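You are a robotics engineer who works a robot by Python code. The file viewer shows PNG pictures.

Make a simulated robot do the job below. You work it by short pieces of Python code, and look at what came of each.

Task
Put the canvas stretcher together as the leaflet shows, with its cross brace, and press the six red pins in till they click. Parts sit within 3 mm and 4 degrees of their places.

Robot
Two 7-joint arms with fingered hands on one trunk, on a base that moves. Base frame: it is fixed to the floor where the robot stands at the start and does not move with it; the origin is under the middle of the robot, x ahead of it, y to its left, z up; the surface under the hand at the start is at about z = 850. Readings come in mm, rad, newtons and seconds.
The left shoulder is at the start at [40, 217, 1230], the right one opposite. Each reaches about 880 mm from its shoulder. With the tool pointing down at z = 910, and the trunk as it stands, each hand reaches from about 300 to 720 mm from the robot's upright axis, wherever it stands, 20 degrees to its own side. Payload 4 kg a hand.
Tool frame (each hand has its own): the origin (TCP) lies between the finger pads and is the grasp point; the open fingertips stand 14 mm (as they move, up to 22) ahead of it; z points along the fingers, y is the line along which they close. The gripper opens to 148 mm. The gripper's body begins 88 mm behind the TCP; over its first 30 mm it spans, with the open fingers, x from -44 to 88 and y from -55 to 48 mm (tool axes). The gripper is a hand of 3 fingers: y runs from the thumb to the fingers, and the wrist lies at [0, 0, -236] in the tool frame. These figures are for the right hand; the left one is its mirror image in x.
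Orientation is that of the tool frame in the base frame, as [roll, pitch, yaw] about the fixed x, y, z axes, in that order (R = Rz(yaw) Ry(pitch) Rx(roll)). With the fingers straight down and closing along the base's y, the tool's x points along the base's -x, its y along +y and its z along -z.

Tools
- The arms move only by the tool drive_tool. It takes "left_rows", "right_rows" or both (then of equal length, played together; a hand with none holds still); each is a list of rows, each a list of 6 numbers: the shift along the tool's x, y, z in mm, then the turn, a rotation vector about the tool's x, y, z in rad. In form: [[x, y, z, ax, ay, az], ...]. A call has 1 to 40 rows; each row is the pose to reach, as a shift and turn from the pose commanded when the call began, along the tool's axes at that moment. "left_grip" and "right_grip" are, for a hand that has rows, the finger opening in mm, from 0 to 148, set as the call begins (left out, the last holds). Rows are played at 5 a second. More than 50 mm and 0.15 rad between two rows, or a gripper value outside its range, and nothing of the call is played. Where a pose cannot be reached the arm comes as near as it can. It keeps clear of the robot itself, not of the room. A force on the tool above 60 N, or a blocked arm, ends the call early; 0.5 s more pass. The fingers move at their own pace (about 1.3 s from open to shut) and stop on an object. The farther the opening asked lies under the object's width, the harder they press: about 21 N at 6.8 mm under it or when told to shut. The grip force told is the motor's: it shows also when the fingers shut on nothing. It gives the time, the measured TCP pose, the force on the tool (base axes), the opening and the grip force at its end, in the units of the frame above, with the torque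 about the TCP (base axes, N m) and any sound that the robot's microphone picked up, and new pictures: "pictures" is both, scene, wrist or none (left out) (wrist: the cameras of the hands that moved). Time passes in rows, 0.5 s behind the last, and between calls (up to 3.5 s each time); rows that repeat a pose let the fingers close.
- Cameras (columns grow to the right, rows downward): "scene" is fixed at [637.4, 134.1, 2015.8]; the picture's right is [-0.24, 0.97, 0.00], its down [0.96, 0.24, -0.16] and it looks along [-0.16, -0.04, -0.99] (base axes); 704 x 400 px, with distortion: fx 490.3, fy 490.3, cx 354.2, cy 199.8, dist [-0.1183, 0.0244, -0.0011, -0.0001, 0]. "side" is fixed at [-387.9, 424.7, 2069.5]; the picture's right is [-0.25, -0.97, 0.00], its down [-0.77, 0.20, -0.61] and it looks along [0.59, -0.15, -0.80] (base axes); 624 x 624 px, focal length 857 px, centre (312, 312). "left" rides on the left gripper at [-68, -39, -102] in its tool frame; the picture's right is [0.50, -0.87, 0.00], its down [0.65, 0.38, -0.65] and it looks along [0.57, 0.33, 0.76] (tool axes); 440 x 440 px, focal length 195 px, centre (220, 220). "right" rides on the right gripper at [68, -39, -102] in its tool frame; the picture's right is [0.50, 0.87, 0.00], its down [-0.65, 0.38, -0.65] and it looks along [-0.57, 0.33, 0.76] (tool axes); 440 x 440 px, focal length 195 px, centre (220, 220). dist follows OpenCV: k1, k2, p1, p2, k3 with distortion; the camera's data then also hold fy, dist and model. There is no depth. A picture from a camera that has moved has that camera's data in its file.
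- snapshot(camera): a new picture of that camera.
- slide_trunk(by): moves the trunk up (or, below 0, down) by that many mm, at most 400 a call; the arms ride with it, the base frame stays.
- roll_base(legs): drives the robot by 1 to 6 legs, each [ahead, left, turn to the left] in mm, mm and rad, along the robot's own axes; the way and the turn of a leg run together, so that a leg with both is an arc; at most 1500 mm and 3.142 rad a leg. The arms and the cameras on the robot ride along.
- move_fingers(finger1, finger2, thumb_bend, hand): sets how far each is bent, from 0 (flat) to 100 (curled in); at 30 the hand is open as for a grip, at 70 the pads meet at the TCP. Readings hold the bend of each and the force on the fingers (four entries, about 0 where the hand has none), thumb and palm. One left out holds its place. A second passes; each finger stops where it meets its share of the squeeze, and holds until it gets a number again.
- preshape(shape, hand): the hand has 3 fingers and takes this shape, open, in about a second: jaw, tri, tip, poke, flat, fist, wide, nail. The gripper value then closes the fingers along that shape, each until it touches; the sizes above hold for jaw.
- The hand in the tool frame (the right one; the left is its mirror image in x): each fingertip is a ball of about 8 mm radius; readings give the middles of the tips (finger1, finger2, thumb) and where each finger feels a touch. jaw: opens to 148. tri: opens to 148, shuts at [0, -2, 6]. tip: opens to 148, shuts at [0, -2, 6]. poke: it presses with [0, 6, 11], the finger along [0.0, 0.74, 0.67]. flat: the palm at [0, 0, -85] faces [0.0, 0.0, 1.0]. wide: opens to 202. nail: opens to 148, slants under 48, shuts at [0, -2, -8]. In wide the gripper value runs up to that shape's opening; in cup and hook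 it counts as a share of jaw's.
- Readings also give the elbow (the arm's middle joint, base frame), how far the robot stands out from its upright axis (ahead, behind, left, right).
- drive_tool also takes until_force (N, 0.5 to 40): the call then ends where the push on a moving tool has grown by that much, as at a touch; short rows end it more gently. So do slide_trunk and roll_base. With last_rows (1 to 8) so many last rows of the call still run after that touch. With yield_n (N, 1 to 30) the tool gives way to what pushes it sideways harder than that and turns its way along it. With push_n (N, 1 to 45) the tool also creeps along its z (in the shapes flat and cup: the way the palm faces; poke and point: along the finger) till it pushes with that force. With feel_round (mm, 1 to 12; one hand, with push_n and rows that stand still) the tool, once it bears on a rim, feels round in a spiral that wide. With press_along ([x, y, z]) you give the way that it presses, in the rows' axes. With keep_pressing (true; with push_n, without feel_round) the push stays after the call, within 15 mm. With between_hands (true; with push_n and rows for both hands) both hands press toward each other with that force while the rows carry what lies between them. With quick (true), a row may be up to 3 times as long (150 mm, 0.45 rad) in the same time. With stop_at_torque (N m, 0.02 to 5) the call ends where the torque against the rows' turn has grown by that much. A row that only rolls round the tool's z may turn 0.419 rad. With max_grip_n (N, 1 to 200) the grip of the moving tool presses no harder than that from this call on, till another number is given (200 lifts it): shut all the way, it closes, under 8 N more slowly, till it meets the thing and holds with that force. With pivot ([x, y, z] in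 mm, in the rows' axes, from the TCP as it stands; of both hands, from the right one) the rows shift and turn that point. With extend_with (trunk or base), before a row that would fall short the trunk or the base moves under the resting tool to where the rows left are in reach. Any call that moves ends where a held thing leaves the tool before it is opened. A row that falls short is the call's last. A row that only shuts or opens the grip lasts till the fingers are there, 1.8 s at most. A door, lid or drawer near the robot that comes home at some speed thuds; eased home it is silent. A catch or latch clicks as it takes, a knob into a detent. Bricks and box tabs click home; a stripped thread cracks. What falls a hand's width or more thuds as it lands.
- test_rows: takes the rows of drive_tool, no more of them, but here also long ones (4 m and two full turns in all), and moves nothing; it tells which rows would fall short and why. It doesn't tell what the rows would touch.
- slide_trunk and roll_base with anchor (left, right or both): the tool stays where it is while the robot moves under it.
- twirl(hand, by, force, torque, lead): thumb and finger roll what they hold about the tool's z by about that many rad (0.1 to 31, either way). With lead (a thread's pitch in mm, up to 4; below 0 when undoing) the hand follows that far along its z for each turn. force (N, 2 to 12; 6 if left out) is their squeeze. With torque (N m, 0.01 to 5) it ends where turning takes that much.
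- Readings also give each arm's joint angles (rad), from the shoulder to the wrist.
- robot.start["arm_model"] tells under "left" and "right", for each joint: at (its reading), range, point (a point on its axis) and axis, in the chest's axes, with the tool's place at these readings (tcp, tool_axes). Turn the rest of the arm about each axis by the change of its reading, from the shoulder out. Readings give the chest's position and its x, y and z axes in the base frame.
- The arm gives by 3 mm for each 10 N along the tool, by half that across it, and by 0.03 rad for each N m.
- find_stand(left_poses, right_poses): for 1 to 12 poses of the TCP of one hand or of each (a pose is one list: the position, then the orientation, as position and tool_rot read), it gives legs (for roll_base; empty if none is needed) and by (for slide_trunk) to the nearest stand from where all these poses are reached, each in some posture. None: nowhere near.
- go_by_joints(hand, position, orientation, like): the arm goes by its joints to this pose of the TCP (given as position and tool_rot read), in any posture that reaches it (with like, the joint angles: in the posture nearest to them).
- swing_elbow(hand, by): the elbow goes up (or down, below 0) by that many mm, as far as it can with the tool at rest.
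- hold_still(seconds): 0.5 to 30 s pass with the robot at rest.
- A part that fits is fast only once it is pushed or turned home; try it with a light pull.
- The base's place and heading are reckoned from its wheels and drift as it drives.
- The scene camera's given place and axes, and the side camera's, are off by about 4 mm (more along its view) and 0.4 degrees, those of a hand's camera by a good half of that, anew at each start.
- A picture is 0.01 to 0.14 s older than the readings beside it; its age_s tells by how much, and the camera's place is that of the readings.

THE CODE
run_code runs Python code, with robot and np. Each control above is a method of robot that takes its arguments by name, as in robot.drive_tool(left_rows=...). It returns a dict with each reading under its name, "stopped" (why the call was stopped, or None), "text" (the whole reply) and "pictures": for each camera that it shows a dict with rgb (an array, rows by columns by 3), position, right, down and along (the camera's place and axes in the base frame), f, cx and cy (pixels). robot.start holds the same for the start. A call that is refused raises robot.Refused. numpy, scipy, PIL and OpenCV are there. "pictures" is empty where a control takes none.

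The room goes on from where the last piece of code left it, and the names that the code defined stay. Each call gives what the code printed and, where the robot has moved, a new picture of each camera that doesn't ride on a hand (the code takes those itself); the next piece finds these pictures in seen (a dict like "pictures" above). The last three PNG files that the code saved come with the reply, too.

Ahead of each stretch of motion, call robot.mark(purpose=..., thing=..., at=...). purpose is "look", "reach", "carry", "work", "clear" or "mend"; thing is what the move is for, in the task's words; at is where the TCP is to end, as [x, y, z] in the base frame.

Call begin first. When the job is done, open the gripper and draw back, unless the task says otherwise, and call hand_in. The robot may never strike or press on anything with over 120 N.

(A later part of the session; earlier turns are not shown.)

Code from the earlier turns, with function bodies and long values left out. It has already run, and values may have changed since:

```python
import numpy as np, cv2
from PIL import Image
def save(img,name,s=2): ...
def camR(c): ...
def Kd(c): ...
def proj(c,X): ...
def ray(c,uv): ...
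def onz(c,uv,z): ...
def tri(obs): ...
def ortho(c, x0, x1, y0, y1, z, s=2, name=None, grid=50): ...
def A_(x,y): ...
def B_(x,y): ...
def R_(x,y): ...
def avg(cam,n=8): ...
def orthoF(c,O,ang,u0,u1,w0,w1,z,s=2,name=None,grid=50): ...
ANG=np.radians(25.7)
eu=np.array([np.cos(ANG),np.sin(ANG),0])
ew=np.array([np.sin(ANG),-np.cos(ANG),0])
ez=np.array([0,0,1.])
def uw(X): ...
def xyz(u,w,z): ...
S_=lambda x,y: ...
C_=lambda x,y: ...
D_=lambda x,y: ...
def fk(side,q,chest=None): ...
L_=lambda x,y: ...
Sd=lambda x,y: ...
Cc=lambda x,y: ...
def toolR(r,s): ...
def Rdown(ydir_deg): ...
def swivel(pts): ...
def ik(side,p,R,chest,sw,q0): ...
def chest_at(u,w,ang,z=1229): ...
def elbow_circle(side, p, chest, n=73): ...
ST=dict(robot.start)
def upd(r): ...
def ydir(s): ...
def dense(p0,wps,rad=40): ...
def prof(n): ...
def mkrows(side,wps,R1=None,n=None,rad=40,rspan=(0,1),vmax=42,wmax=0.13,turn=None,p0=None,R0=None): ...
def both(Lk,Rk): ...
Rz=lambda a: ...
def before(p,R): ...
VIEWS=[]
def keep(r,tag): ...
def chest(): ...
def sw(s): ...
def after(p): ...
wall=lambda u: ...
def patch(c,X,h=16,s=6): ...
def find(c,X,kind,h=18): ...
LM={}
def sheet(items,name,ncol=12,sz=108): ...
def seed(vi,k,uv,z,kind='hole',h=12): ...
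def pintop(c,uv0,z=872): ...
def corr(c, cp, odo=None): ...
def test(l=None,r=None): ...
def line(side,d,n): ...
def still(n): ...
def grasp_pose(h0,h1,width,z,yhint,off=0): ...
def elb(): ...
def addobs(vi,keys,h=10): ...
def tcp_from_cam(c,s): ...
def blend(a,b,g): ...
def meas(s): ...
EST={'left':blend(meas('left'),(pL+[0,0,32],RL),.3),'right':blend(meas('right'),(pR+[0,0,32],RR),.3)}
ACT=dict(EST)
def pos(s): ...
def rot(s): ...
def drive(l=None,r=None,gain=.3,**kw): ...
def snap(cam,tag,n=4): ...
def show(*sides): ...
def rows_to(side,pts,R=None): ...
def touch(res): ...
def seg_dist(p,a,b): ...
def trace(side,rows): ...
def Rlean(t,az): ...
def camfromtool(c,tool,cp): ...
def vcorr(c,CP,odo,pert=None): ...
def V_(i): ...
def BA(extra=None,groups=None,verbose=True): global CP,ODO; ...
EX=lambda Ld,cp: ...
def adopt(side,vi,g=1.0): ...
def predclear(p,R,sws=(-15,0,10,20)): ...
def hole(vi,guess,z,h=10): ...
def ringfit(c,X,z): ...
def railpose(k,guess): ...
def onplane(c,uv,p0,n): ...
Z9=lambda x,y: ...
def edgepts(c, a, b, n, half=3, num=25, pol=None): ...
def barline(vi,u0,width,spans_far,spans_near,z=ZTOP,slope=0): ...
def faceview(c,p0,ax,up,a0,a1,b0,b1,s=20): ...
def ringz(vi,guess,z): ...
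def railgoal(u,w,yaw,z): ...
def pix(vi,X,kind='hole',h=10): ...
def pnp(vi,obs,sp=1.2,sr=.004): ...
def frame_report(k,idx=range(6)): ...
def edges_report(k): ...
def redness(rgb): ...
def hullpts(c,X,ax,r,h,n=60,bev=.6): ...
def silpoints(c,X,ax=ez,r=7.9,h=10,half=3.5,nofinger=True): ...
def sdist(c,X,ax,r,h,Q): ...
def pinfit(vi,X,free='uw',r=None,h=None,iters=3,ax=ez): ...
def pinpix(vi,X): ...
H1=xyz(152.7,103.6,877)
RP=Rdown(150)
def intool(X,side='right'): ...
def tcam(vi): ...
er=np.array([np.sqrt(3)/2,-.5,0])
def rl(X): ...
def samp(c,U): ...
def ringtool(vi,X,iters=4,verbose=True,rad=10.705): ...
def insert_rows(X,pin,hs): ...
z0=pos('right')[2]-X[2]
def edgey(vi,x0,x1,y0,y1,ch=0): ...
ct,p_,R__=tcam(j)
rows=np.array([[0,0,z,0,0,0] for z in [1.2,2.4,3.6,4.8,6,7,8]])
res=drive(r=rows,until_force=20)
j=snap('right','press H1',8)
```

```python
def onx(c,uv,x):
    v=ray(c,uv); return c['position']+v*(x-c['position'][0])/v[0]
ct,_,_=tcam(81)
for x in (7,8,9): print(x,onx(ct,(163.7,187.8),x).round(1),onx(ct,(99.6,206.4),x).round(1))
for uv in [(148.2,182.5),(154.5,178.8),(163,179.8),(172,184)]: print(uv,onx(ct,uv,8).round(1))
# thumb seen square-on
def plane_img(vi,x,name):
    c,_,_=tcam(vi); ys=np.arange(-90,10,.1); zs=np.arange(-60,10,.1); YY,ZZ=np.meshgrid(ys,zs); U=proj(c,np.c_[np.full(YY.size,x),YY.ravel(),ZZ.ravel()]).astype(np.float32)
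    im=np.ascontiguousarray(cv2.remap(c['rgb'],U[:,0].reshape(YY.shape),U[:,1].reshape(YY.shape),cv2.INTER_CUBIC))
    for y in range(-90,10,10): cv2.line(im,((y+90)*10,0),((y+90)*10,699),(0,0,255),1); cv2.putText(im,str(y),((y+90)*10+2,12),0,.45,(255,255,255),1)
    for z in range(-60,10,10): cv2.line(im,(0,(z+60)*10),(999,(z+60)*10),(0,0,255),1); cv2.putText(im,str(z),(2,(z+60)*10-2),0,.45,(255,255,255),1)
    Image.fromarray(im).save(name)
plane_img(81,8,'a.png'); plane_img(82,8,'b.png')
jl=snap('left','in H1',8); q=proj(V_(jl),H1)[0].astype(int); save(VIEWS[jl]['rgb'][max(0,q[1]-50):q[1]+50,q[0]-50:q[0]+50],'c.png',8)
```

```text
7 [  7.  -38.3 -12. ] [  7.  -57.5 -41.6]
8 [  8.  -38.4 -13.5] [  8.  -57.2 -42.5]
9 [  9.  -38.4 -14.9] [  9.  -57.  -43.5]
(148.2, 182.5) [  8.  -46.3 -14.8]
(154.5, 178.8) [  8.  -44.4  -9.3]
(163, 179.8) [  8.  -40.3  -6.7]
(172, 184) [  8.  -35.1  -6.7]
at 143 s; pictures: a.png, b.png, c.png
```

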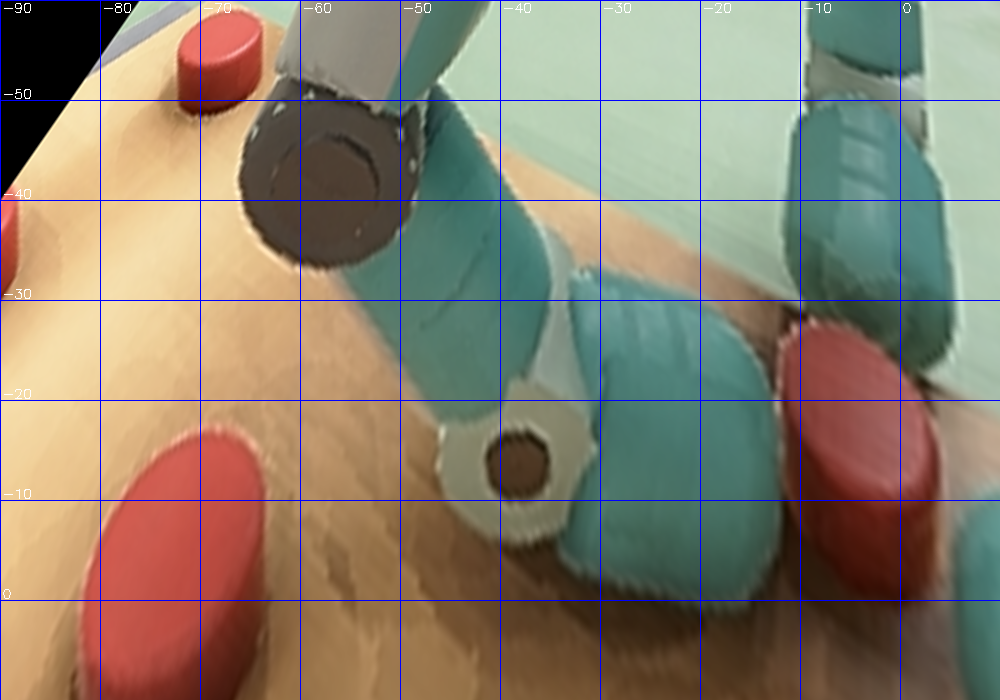

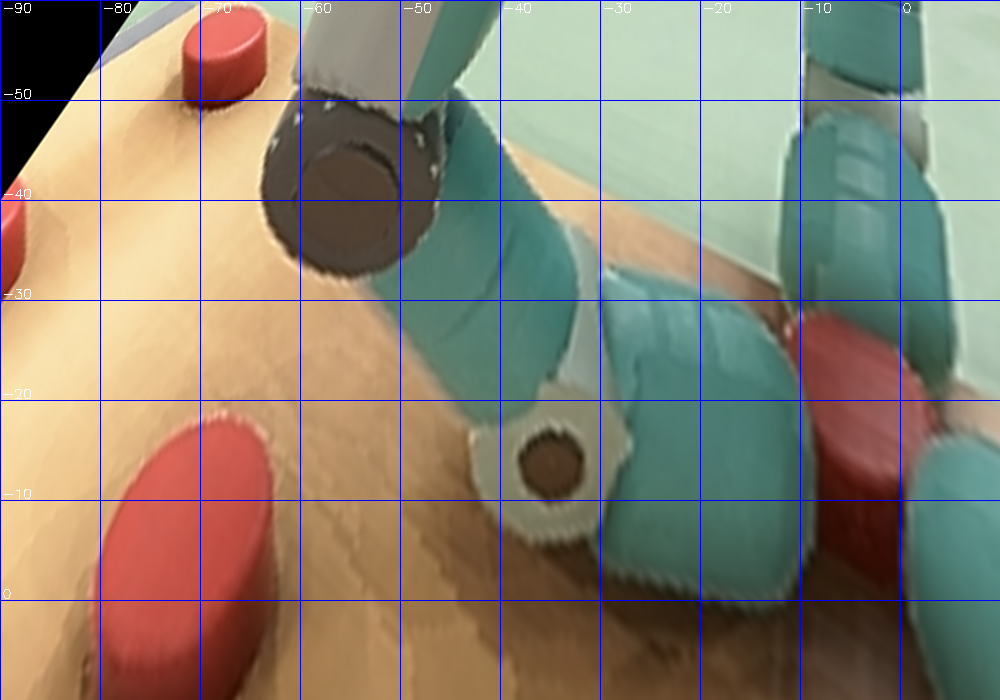

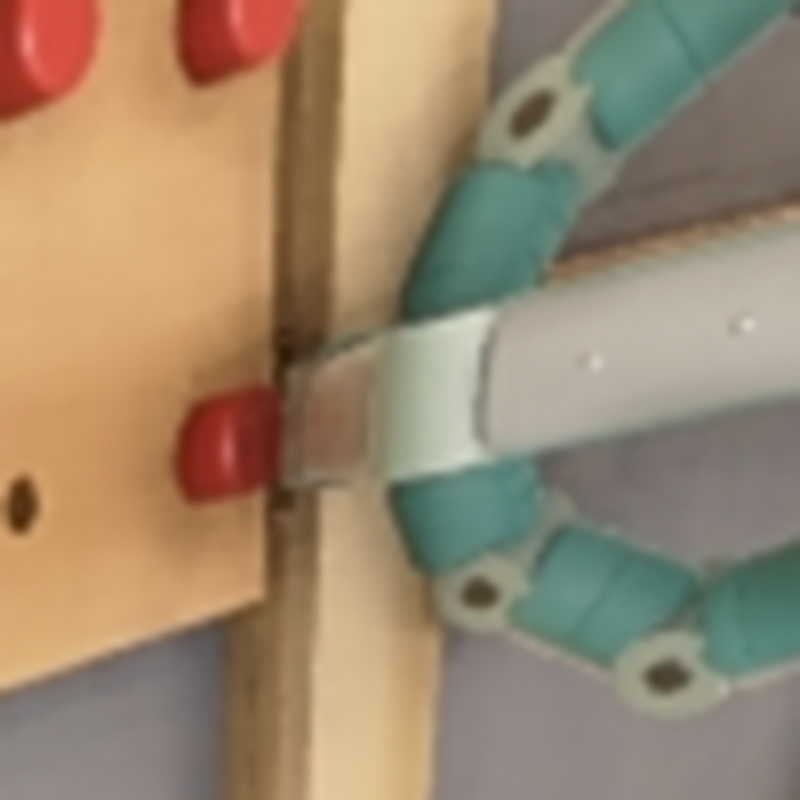

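```python
def release_rows(tgt,ztravel=903,n=None,R1=None):
    R1=RP if R1 is None else R1
    pa=ACT['right'][0]; p0,R0=EST['right']
    pu=pa+ez*0.3                      # unloaded, where the tool really stands
    first=np.array([np.r_[R0.T@(pu-p0),0,0,0],np.r_[R0.T@(pu+ez*.7-p0),0,0,0]])
    pu=pu+ez*.7
    wps=[np.r_[pu[:2],ztravel+3],np.r_[tgt[:2],ztravel+3],tgt]
    r2=mkrows('right',wps,R1=R1,p0=pu,rad=12,n=n); r2[:,:3]+=R0.T@(pu-p0)
    return np.r_[first,r2]
def path(rows,side='right'):
    p0,R0=EST[side]; return np.array([uw(p0+R0@r[:3]) for r in rows]).round(1)
tgt=np.r_[LM['P4'][:2],895]
rows=release_rows(tgt,n=9); print(path(rows))
if test(r=rows):
    robot.mark(purpose='reach',thing='red pin 2',at=[float(x) for x in tgt[:2]]+[870.])
    res=drive(r=rows,right_grip=20); show('right')
    j=snap('right','over P4',6); print(j); save(VIEWS[j]['rgb'],'a.png',2.5)
```

```text
[[153.5 101.8 873.9]
 [153.5 101.8 874.6]
 [153.5 101.8 882.3]
 [155.1 100.5 901.8]
 [172.8  86.5 906. ]
 [191.6  71.6 906. ]
 [210.3  56.7 906. ]
 [229.1  41.9 906. ]
 [247.8  27.  906. ]
 [262.3  15.5 902.4]
 [262.7  15.2 895. ]]
every row is in reach
   right meas-pred [-0.6  1.3 -3.1] [-0.91 -0.09 -0.36] 
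   ["right joints allow a turn about the tool's z of: [2.443, -4.189]"]
right t 145.7 uwz [262.5  15.6 894.1] ydir 149.89 tilt [-0.09  0.26] F [ 0.2 -0.9  0.1] T [-0.04 -0.01  0.01] gap 19.4 gf 0.1
   q [1.232, 0.724, -1.368, 1.604, -2.443, 1.904, 0.876] elbow [  74.  222. 1138.] clear 221 tips [[14.9, 8.3, -7.8], [-15.4, 9.4, -8.4], [-0.9, -18.4, -8.1]] ff [0.1, 0.0, 0.0, 0.1, 0.0, 0.0]
93
at 146 s; pictures: scene, side, a.png
```

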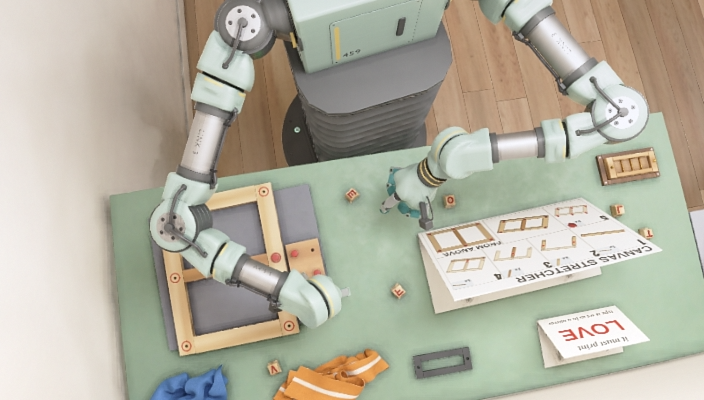

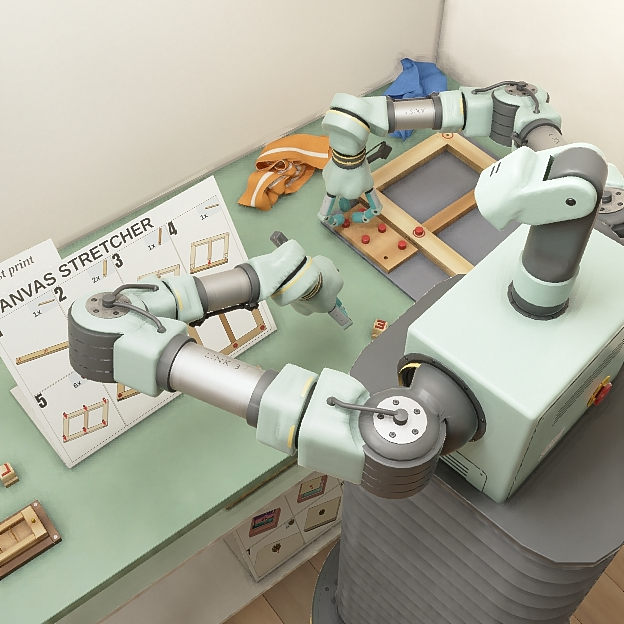

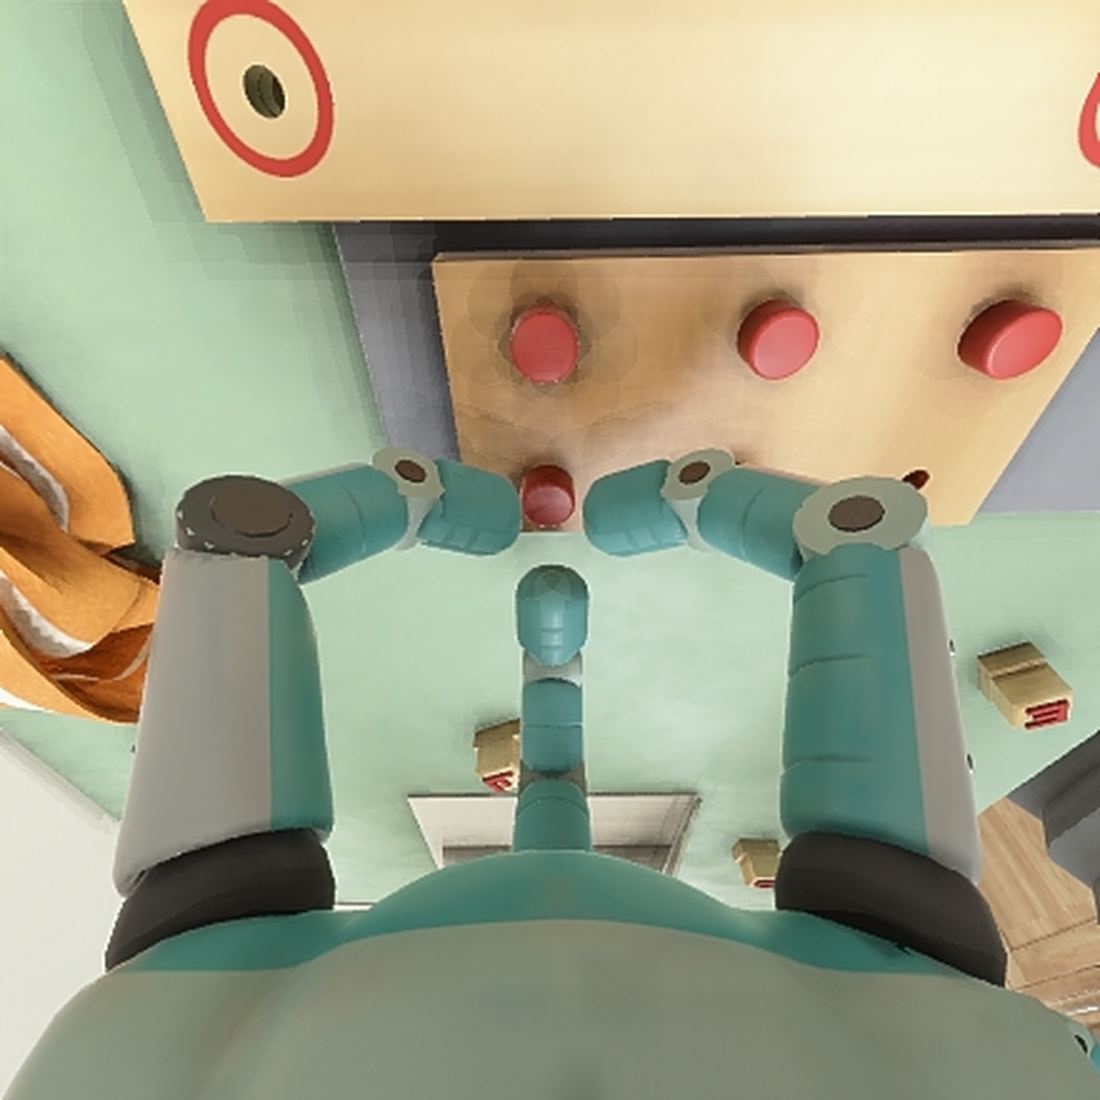

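```python
m=meas('right'); print(uw(m[0]).round(1),np.degrees([m[1][:,2]@eu,m[1][:,2]@ew]).round(2))
def relocate(vi,keys,extra=[],sp=2,sr=.008):
    for it in range(2):
        obs=[(LM[k],pinpix(vi,LM[k]),.3) for k in keys]; obs=[o for o in obs if o[1] is not None]
        pnp(vi,obs+extra,sp=sp,sr=sr)
EST['right']=ACT['right']=(EST['right'][0],m[1]); VIEWS[j]['tool']=(ACT['right'][0].copy(),m[1].copy())
relocate(j,['P1','P3','P5','P4'],sr=.003); adopt('right',j); show('right')
for k in ['P1','P3','P5','P4']:
    r=pinfit(j,LM[k]); print(k,uw(r[0]).round(2),uw(LM[k]).round(2),round(r[3],2),r[4])
ct,p_,R__=tcam(j); H2=xyz(312,103.3,877); X2=ringtool(j,R__.T@(H2-p_))
q=proj(V_(j),H2)[0].astype(int); save(VIEWS[j]['rgb'][q[1]-20:q[1]+20,q[0]-20:q[0]+20],'a.png',20)
k=snap('scene','after pin1',6)
for i,g in enumerate([(-6.2,103.7),(-6.6,345.1),(312,103.3),(311.8,344.5)]):
    h=hole(k,xyz(g[0],g[1],877),877); print(g,None if h is None else uw(h).round(1))
ks=snap('side','after pin1',6); q=proj(V_(ks),H1)[0].astype(int); save(VIEWS[ks]['rgb'][q[1]-30:q[1]+30,q[0]-40:q[0]+20],'b.png',14)
```

```text
[262.1  16.5 891.9] [-0.31  0.86]
pnp 93 [ 0.   0.8 -1.1] [ 0.07 -0.05  0.14] [[0.0, -0.5], [-0.1, 0.7], [0.2, -0.4], [-0.1, 0.2]]
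pnp 93 [ 0.02  0.92 -1.16] [ 0.08 -0.04  0.1 ] [[-0.0, -0.5], [-0.2, 0.8], [0.2, -0.5], [0.0, 0.3]]
right t 145.7 uwz [262.5  16.5 892.9] ydir 149.74 tilt [-0.24  0.8 ] F [ 0.2 -0.9  0.1] T [-0.04 -0.01  0.01] gap 19.4 gf 0.1
   q [1.232, 0.724, -1.368, 1.604, -2.443, 1.904, 0.876] elbow [  74.  222. 1138.] clear 221 tips [[14.9, 8.3, -7.8], [-15.4, 9.4, -8.4], [-0.9, -18.4, -8.1]] ff [0.1, 0.0, 0.0, 0.1, 0.0, 0.0]
P1 [153.    59.1  880.56] [153.19  59.39 880.56] 0.27 48
P3 [208.2   59.35 880.56] [208.16  58.89 880.56] 0.32 48
P5 [263.35  57.98 880.56] [263.26  58.29 880.56] 0.52 48
P4 [262.68  15.46 880.56] [262.68  15.22 880.56] 0.38 41
ring rl [ 85.66 -50.83  16.53] rh 3.42 n 57 72 rms 0.07 uwz [312.88 102.64 877.38]
(-6.2, 103.7) [ -5.4 102.7 877. ]
(-6.6, 345.1) None
(312, 103.3) [312.6 102.8 877. ]
(311.8, 344.5) [311.8 344.4 877. ]
at 146 s; pictures: a.png, b.png
```

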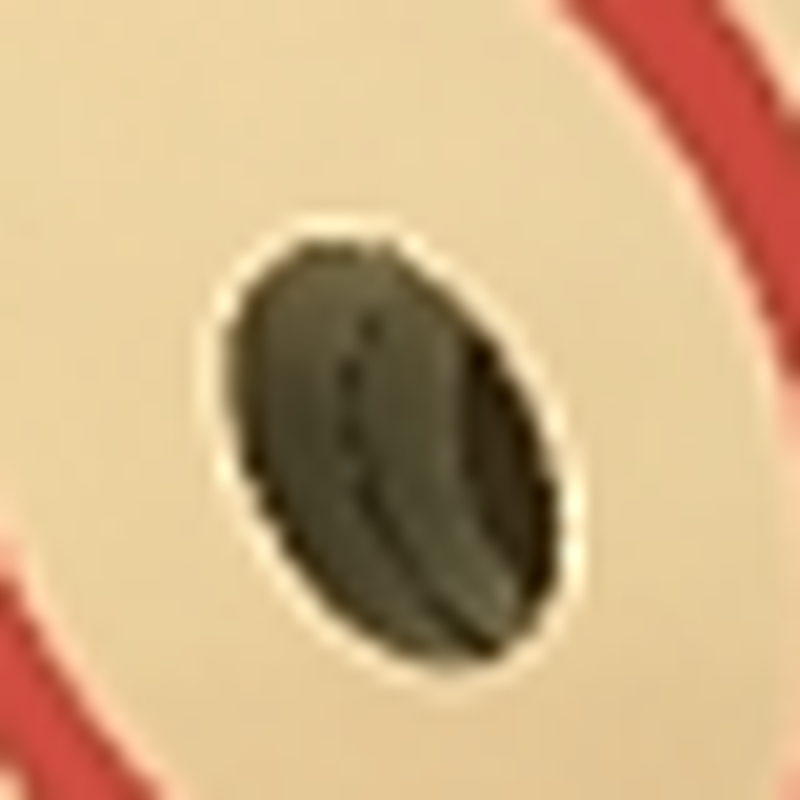

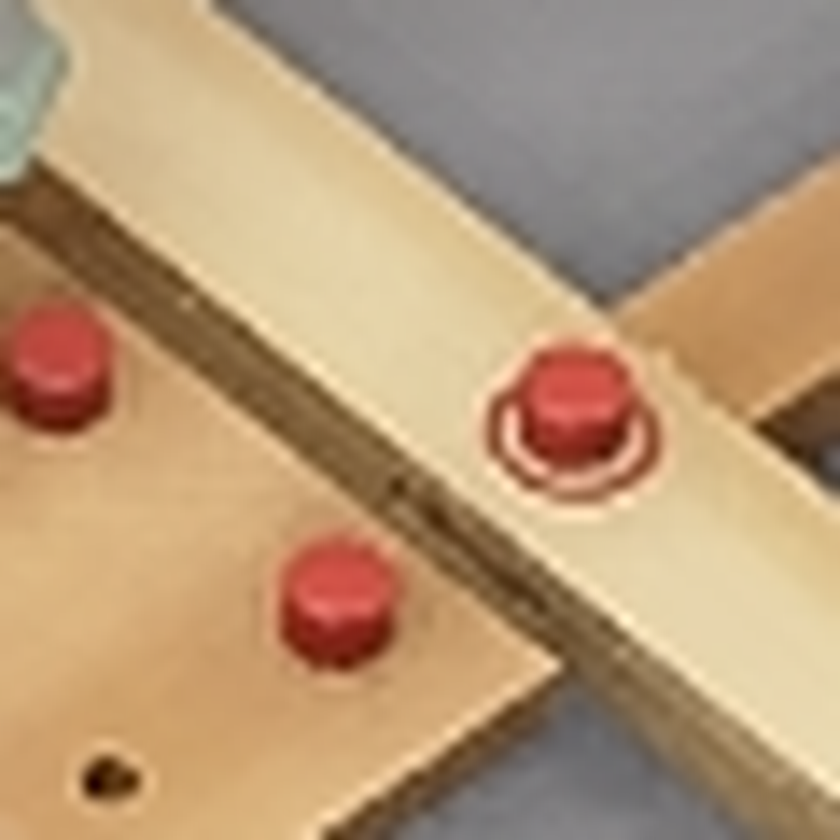

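```python
k0=[i for i,v in enumerate(VIEWS) if v['tag']=='pins0'][0]
try:
    edges_report(k0); edges_report(k)
except Exception as e: print(e)
def holeview(vi,Xt,name,zs=(0,6,12)):
    c,p,R=tcam(vi); q=proj(c,Xt)[0].astype(int); h=16; s=24
    im=np.array(Image.fromarray(np.clip((c['rgb'][q[1]-h:q[1]+h,q[0]-h:q[0]+h]/255.)**.6*255,0,255).astype(np.uint8)).resize((2*h*s,2*h*s),Image.LANCZOS))
    a=np.linspace(0,2*np.pi,40); dn=R.T@(-ez)
    for z,col in zip(zs,[(255,0,0),(0,255,255),(255,0,255),(0,0,255)]):
        U=proj(c,Xt+dn*z+3.4*np.c_[np.cos(a),np.sin(a),0*a]); U=(U-(q-h)+.5)*s
        for u_ in U: cv2.circle(im,(int(u_[0]),int(u_[1])),2,col,-1)
    Image.fromarray(im).save(name)
holeview(j,X2,'a.png')
orthoF(V_(k),[440,-27],ANG,-60,360,-60,400,877,s=2.2,name='b.png',grid=50)
```

```text
code43:27: RuntimeWarning: invalid value encountered in divide
  out.append(P0+n*(w@t)/w.sum())
near [[-25.91, 12.03], [-26.08, nan]] rail ends [-25.32, nan]
far [[293.11, 331.56], [293.6, 331.83]] rail ends [331.05, 331.27]
near [[-25.9, 12.09], [nan, nan]] rail ends [-24.54, nan]
far [[293.04, 331.6], [293.62, 331.89]] rail ends [331.72, 331.21]
at 146 s; pictures: a.png, b.png
```

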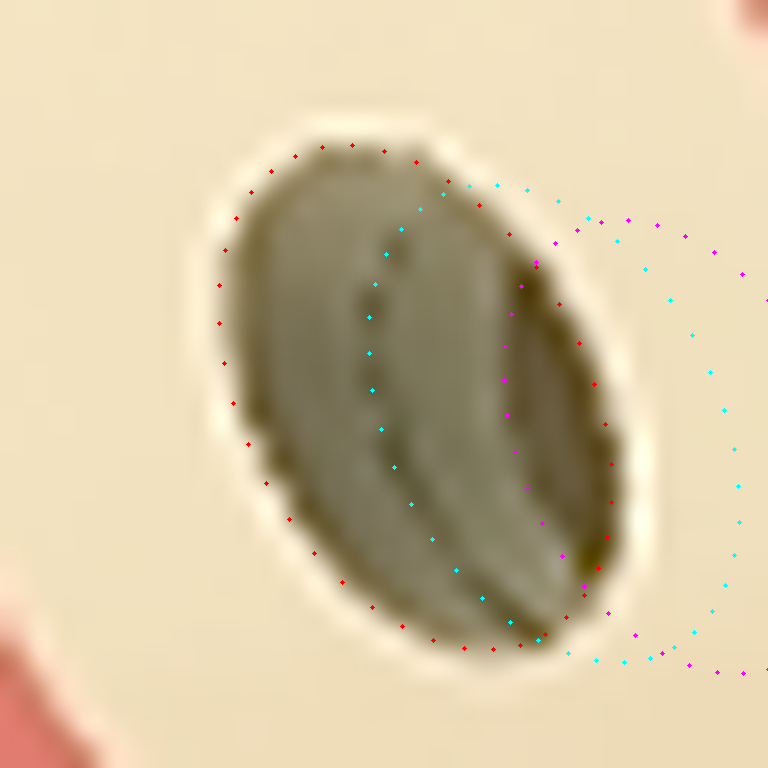

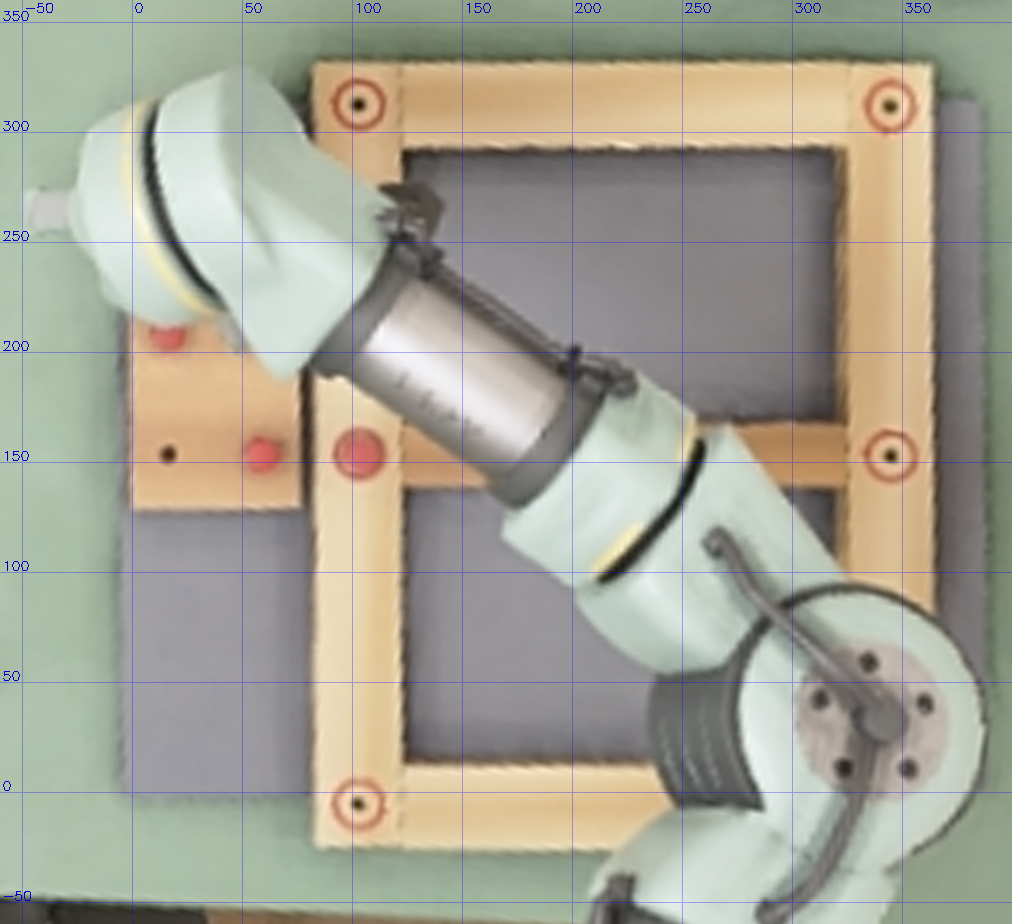

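```python
def godown(Pxy,R=None,zs=(887,880,875.5,873,871.5,870.5,869.5,868.7,868)):
    R=RP if R is None else R
    rows=rows_to('right',[np.r_[Pxy[:2],z] for z in zs],R)
    res=drive(r=rows,until_force=2.0); show('right'); touch(res); return res
def pinhand(vi,ztop=-10.4,verbose=True):
    """axis of the held pin's head in tool axes, from its top face and bottom rim"""
    c,_,_=tcam(vi); im=c['rgb'].astype(float)
    ch=im[...,0]-1.3*im[...,1]
    def cross(v,i0,i1,up):
        seg=v[i0:i1]; lv=(seg[:2].mean()+seg[-2:].mean())/2; k=np.where((seg[:-1]-lv)*(seg[1:]-lv)<=0)[0]; k=k[len(k)//2]; return i0+k+(lv-seg[k])/(seg[k+1]-seg[k])
    col=ch[:,217:223].mean(1); yf=225+np.argmax(col[225:240]<0); yfar=cross(col,yf-3,yf+3,False)
    G=im[:,217:223,1].mean(1); yn=int(yfar-16+.5); yn=yn-3+np.argmax(np.diff(G[yn-3:yn+5])); ynear=cross(G,yn-2,yn+4,True)
    # lateral: middle of the red run in the rows of the top face
    xs=[]
    for y in range(int(yfar)-7,int(yfar)-1):
        v=ch[y]; a=219
        while v[a]>0 and a>200: a-=1
        b=220
        while v[b]>0 and b<240: b+=1
        xs.append(((a+(0-v[a])/(v[a+1]-v[a]))+(b-(0-v[b])/(v[b-1]-v[b])))/2)
    x=np.mean(xs); A=onz(c,(x,ynear),ztop+.2); B=onz(c,(x,yfar),ztop+.2); X=(A+B)/2
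    # tip of the shaft
    yy=np.arange(int(ynear)-18,int(ynear)-8); red=(im[...,0]-im[...,1])/(im[...,0]+im[...,1]+20)
    cc=red[:,int(x)-1:int(x)+3].mean(1); 
    if verbose: print('pin x %.2f near %.2f far %.2f'%(x,ynear,yfar),'rl',rl(X),'dia',round(np.linalg.norm(A-B),2))
    return X
for v in (82,83,87,88): pinhand(v)
Pn=pinfit(j,LM['P4'])[0]
godown(Pn)
j=snap('right','on P4',4); r=pinfit(j,LM['P4']); print(rl(intool(r[0])),r[3:]); save(VIEWS[j]['rgb'][170:270,170:270],'a.png',8)
```

```text
pin x 219.40 near 212.91 far 229.55 rl [ -0.32   0.13 -10.2 ] dia 13.88
pin x 219.52 near 213.17 far 229.58 rl [ -0.43   0.21 -10.2 ] dia 13.7
pin x 219.41 near 213.02 far 229.49 rl [ -0.33   0.14 -10.2 ] dia 13.74
pin x 219.11 near 213.03 far 229.50 rl [ -0.34  -0.05 -10.2 ] dia 13.74
   right meas-pred [ 0.6 -0.1  1.7] [-0.06  0.24  0.04] RESET
   ["right joints allow a turn about the tool's z of: [2.443, -4.189]", "stopped in row 7 (right hand): the force on the tool changed by as much as was asked; the commanded pose now lies on the row's line, as far along as the tool got"]
right t 147.7 uwz [263.3  15.3 869.7] ydir 150.04 tilt [-0.24 -0.05] F [-0.6 -0.2  1.1] T [-0.01  0.02 -0.03] gap 19.8 gf 0.0
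   q [1.183, 0.719, -1.356, 1.578, -2.443, 1.847, 0.876] elbow [  72.  220. 1130.] clear 222 tips [[15.9, 10.0, -7.9], [-15.4, 9.4, -8.4], [-0.9, -18.4, -8.1]] ff [0.3, 0.3, 0.0, 0.0, 0.6, 0.0]
['right_touch: [[15.8, 9.0, -0.6], -, [0.5, -17.3, -0.2]]']
[  1.06   0.42 -10.84] (np.float64(0.46170358845085874), 33)
at 148 s; pictures: scene, side, a.png
```

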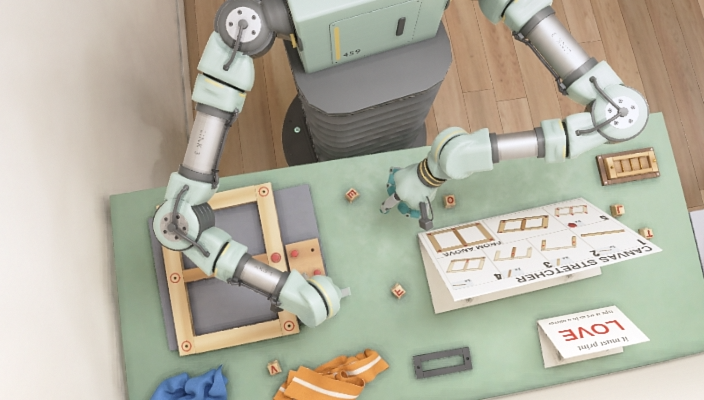

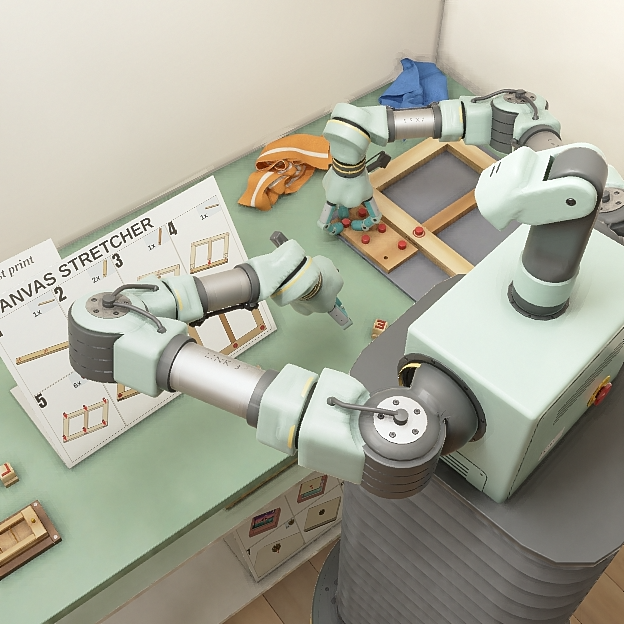

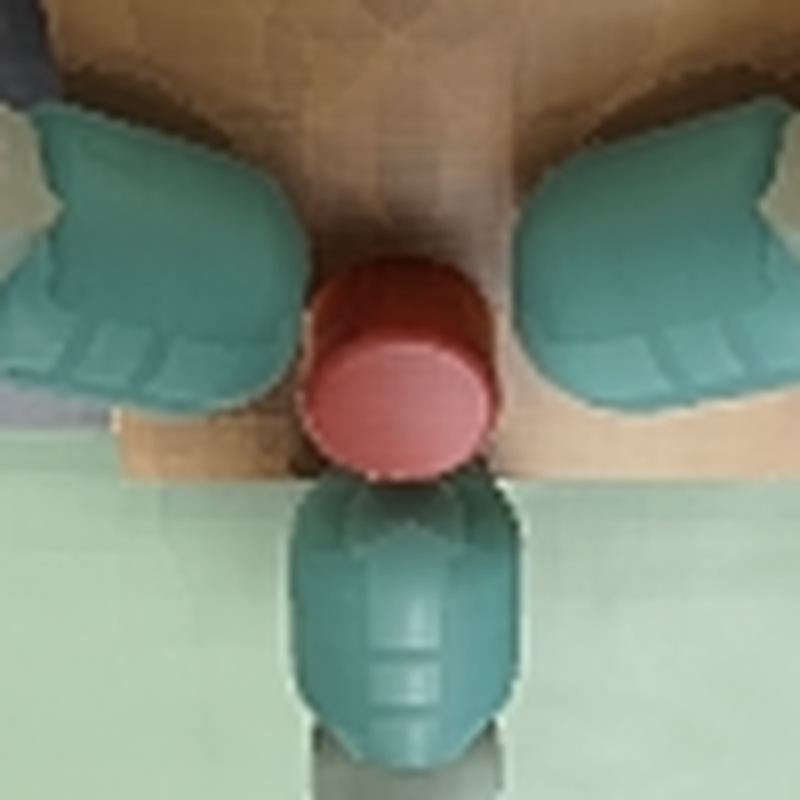

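```python
def shut(d=(0,0)):
    res=drive(r=np.array([[d[0],d[1],0,0,0,0]]*5),right_grip=0,max_grip_n=6,push_n=3); show('right'); touch(res)
    ff=np.array(ST['right_finger forces']); return ff[[0,1,4]].min()>2.5 and 10.5<ST['right_finger_gap']<15.5
def carry_rows(H,R1=None,hover=22,n=None,zt=None,vmax=36):
    R1=RP if R1 is None else R1
    p0,R0=EST['right']; up=[p0+ez*z for z in (3.5,9.5,17.5)]; zt=H[2]+hover+4 if zt is None else zt
    r1=np.array([np.r_[R0.T@(q-p0),0,0,0] for q in up]); pu=up[-1]
    r2=mkrows('right',[np.r_[pu[:2],zt],np.r_[H[:2],zt],np.r_[H[:2],H[2]+hover]],R1=R1,p0=pu,rad=8,n=n,vmax=vmax,rspan=(.15,1)); r2[:,:3]+=R0.T@(pu-p0)
    return np.r_[r1,r2]
def overhole(tag):
    j=snap('right',tag,8); save(VIEWS[j]['rgb'][150:250,170:270],'a.png',10); Xp=pinhand(j); X=ringtool(j,[0,0,22]); return j,Xp,X
H2=xyz(312.9,102.6,877)
if shut():
    rows=carry_rows(H2,n=7); print(path(rows))
    if test(r=rows):
        robot.mark(purpose='carry',thing='red pin 2',at=[float(x) for x in H2[:2]]+[885.])
        res=drive(r=rows); show('right'); touch(res)
        j,Xp,X=overhole('over H2')
```

```text
right meas-pred [-1.5 -0.8 -1.5] [-0.1   0.05 -0.14] RESET
   ["right joints allow a turn about the tool's z of: [2.443, -4.189]"]
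right t 149.5 uwz [261.8  14.6 869. ] ydir 149.90 tilt [-0.33  0.02] F [-0.2  0.9  2.8] T [-0.01 -0.04  0.04] gap 13.5 gf 5.9
   q [1.182, 0.717, -1.358, 1.578, -2.445, 1.845, 0.878] elbow [  68.  221. 1130.] clear 222 tips [[12.3, 7.2, -9.5], [-11.4, 7.3, -9.1], [0.1, -13.9, -9.0]] ff [6.0, 5.8, 0.0, 0.0, 5.2, 0.1]
['right_touch: [[7.3, 4.9, -7.1], [-7.9, 3.8, -8.4], [-0.7, -9.1, -8.4]]']
[[261.8  14.5 871.7]
 [261.8  14.5 877.7]
 [261.8  14.5 885.7]
 [261.8  14.5 894.1]
 [268.8  26.5 903. ]
 [279.3  44.6 903. ]
 [289.8  62.8 903. ]
 [300.3  80.9 903. ]
 [310.1  97.9 902.9]
 [312.9 102.6 899. ]]
every row is in reach
   right meas-pred [-0.3  0.2  0.6] [ 0.09  0.01 -0.01] 
   ["right joints allow a turn about the tool's z of: [2.618, -3.665]"]
right t 151.9 uwz [312.8 102.7 899.2] ydir 150.00 tilt [ 0.01 -0.02] F [ 0.  -0.3 -0.2] T [ 0.   -0.03 -0.04] gap 13.4 gf 6.0
   q [1.276, 0.789, -1.367, 1.335, -2.346, 1.826, 0.581] elbow [  63.  242. 1164.] clear 200 tips [[12.3, 7.2, -9.5], [-11.4, 7.3, -9.1], [0.1, -13.9, -9.0]] ff [4.3, 4.7, 0.0, 0.0, 4.4, 0.0]
['right_touch: [[7.4, 4.2, -8.7], [-7.2, 3.2, -9.2], [-0.6, -7.5, -8.7]]']
pin x 220.02 near 213.28 far 229.89 rl [ -0.61   0.52 -10.2 ] dia 13.9
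ring rl [-0.5   0.5  24.02] rh 3.31 n 35 72 rms 0.10 uwz [312.31 102.14 875.16]
at 152 s; pictures: scene, side, a.png
```

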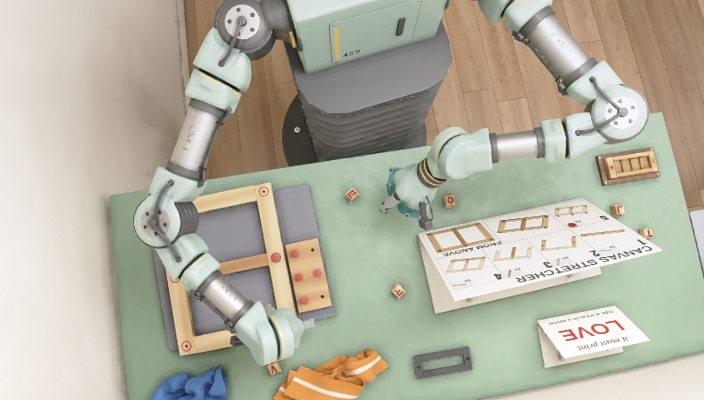

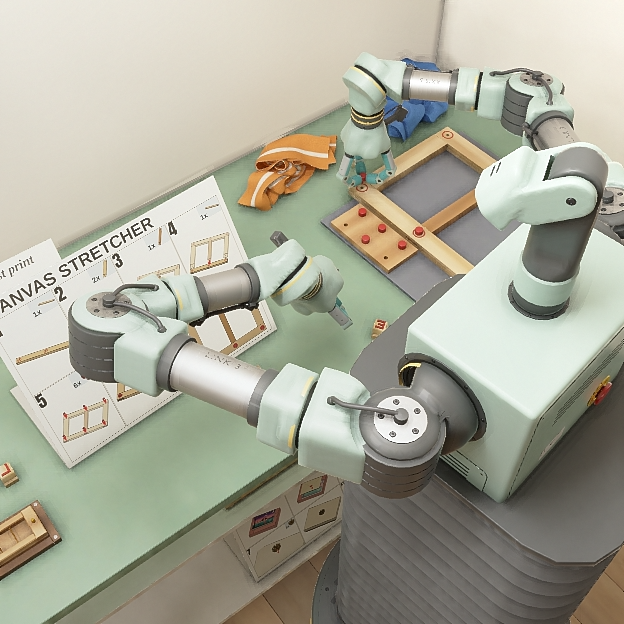

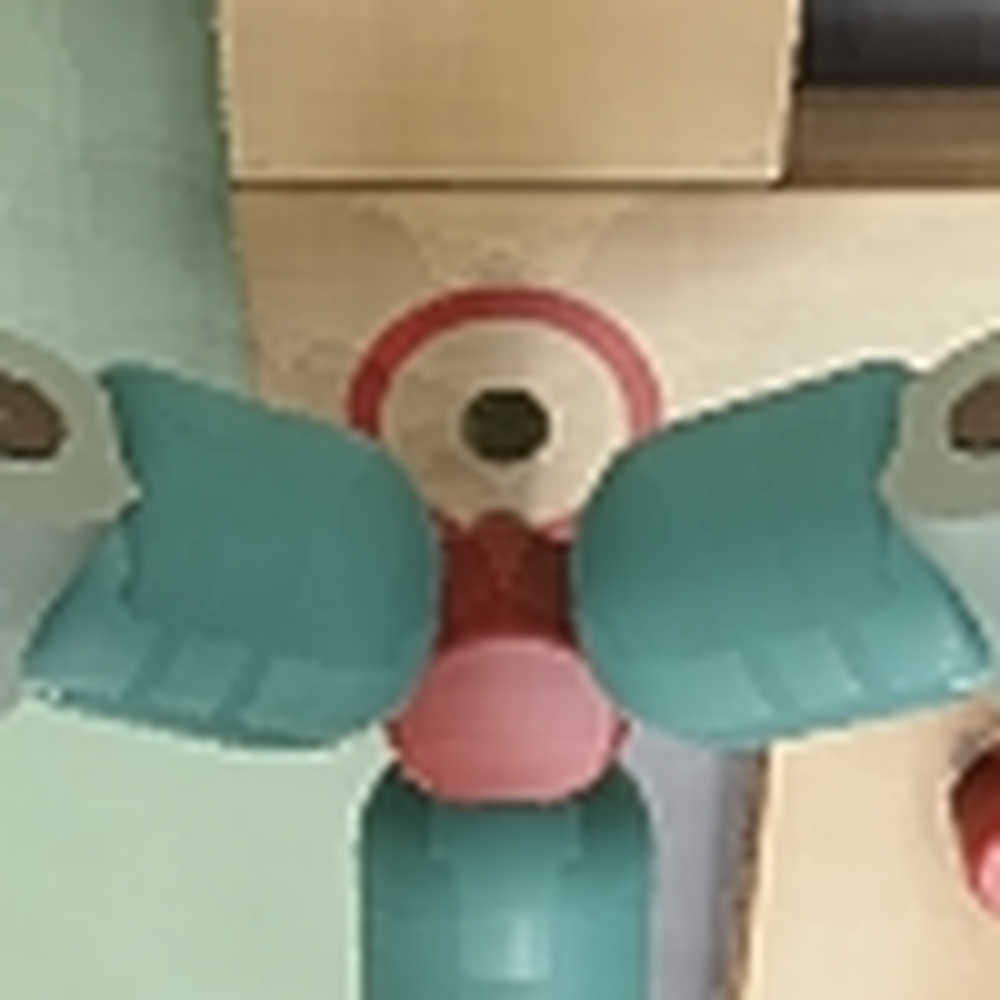

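```python
def insert(X,Xp,name):
    global z0
    pin=np.array([Xp[0],Xp[1],0])+er*0.1
    p=pos('right')+rot('right')@X; robot.mark(purpose='work',thing=name,at=[float(x) for x in p])
    rows=insert_rows(X,pin,[18.5,14.5,12.5,10.5,8.5,6.5,5,3.7,2.5,1.5,0.5])
    z0=pos('right')[2]-X[2]
    res=drive(r=rows,until_force=4); show('right'); touch(res); h=ACT['right'][0][2]-z0; print('height',h)
    j=snap('right','in '+name,6); save(VIEWS[j]['rgb'][150:250,170:270],'a.png',10); pinhand(j); return h,j
h,j=insert(X,Xp,'red pin 2')
```

```text
right meas-pred [0.4 0.6 5.6] [ 0.02 -0.11  0.05] RESET
   ["right joints allow a turn about the tool's z of: [2.618, -3.665]", "stopped in row 9 (right hand): the force on the tool changed by as much as was asked; the commanded pose now lies on the row's line, as far along as the tool got"]
right t 154.3 uwz [313.2 103.2 881.3] ydir 150.05 tilt [0.11 0.01] F [-1.4 -0.5 -0.5] T [-0.01 -0.   -0.04] gap 13.1 gf 6.3
   q [1.243, 0.777, -1.363, 1.309, -2.347, 1.787, 0.585] elbow [  67.  240. 1152.] clear 203 tips [[12.3, 7.2, -9.5], [-11.4, 7.3, -9.1], [0.1, -13.9, -9.0]] ff [4.5, 5.0, 0.0, 0.0, 4.3, 0.0]
['right_touch: [[7.7, 4.2, -9.3], [-6.3, 3.9, -8.2], [-1.0, -7.6, -9.7]]']
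height 6.14587730890139
pin x 220.16 near 213.25 far 230.02 rl [ -0.65   0.61 -10.2 ] dia 14.03
at 154 s; pictures: scene, side, a.png
```

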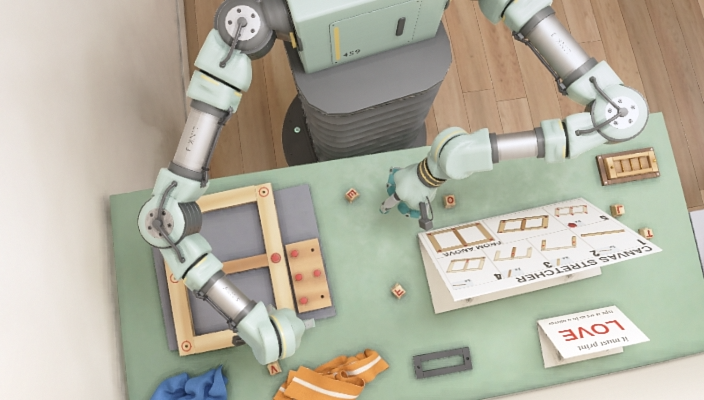

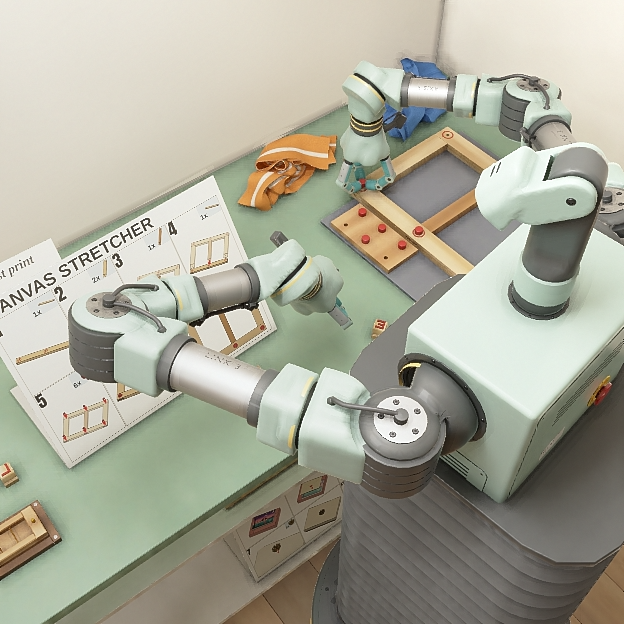

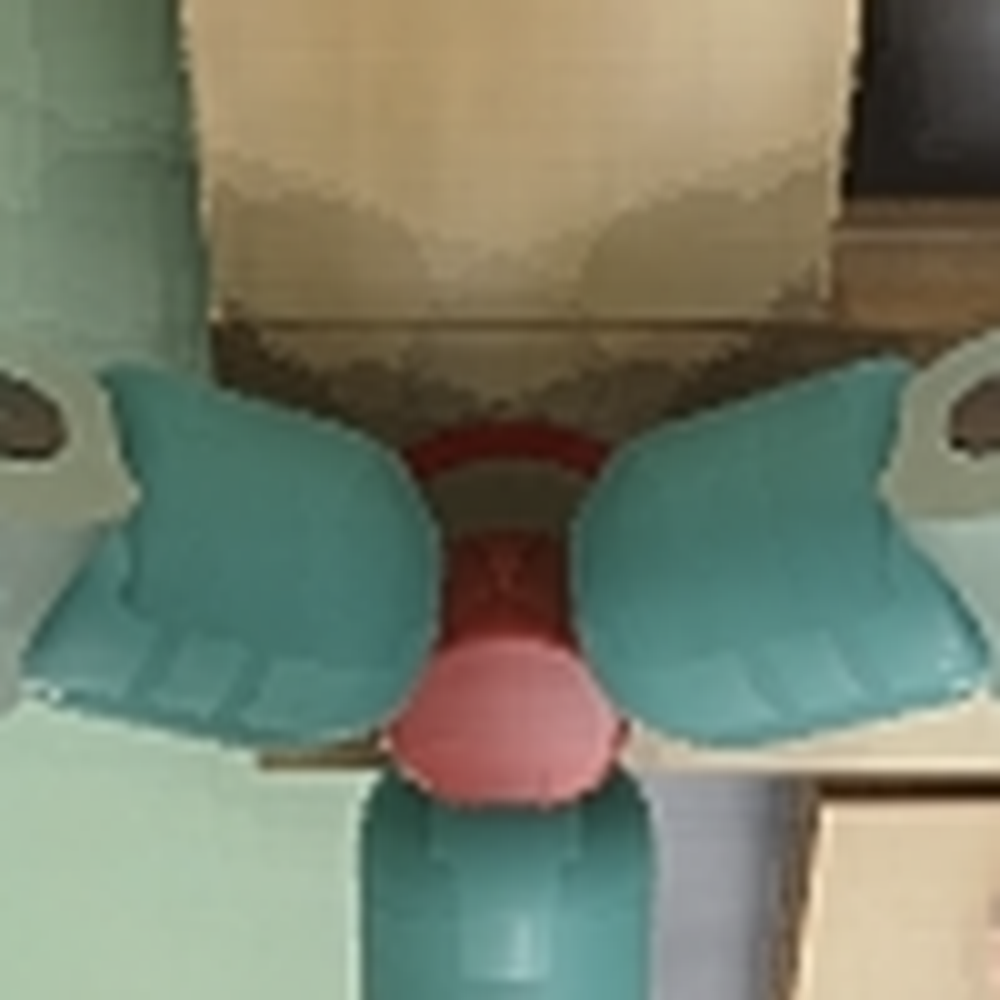

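```python
def press(D=18.5,lim=28):
    zs=[0.3,1.5,3.5,6,8.5,11,13,15,16.5,17.7,18.5]; rows=np.array([[0,0,z*D/18.5,0,0,0] for z in zs])
    res=drive(r=rows,until_force=lim,right_grip=0,max_grip_n=14); show('right'); touch(res); print('height',ACT['right'][0][2]-z0)
    j=snap('right','press',6); save(VIEWS[j]['rgb'][150:250,170:270],'a.png',10); return 'snap' in res['text'] or 'click' in res['text'],j
ok,j=press(); print(ok)
```

```text
right meas-pred [ 2.  -1.   5.5] [ 0.37 -0.29 -0.22] RESET
   ["right joints allow a turn about the tool's z of: [2.618, -3.665]", 'heard: snap']
right t 156.6 uwz [315.  102.5 873.5] ydir 149.83 tilt [ 0.53 -0.2 ] F [-1.5  1.9 17.3] T [ 0.01  0.02 -0.02] gap 14.2 gf 13.6
   q [1.223, 0.768, -1.356, 1.286, -2.347, 1.759, 0.588] elbow [  68.  236. 1142.] clear 206 tips [[11.2, 6.1, -10.4], [-10.6, 5.8, -10.0], [0.2, -13.3, -10.5]] ff [15.9, 18.8, 0.0, 0.0, 16.0, 0.0]
['right_touch: [[6.9, 4.7, -8.9], [-8.2, 3.6, -8.4], [-1.2, -9.0, -8.2]]']
height -1.694455191009979
True
at 157 s; pictures: scene, side, a.png
```

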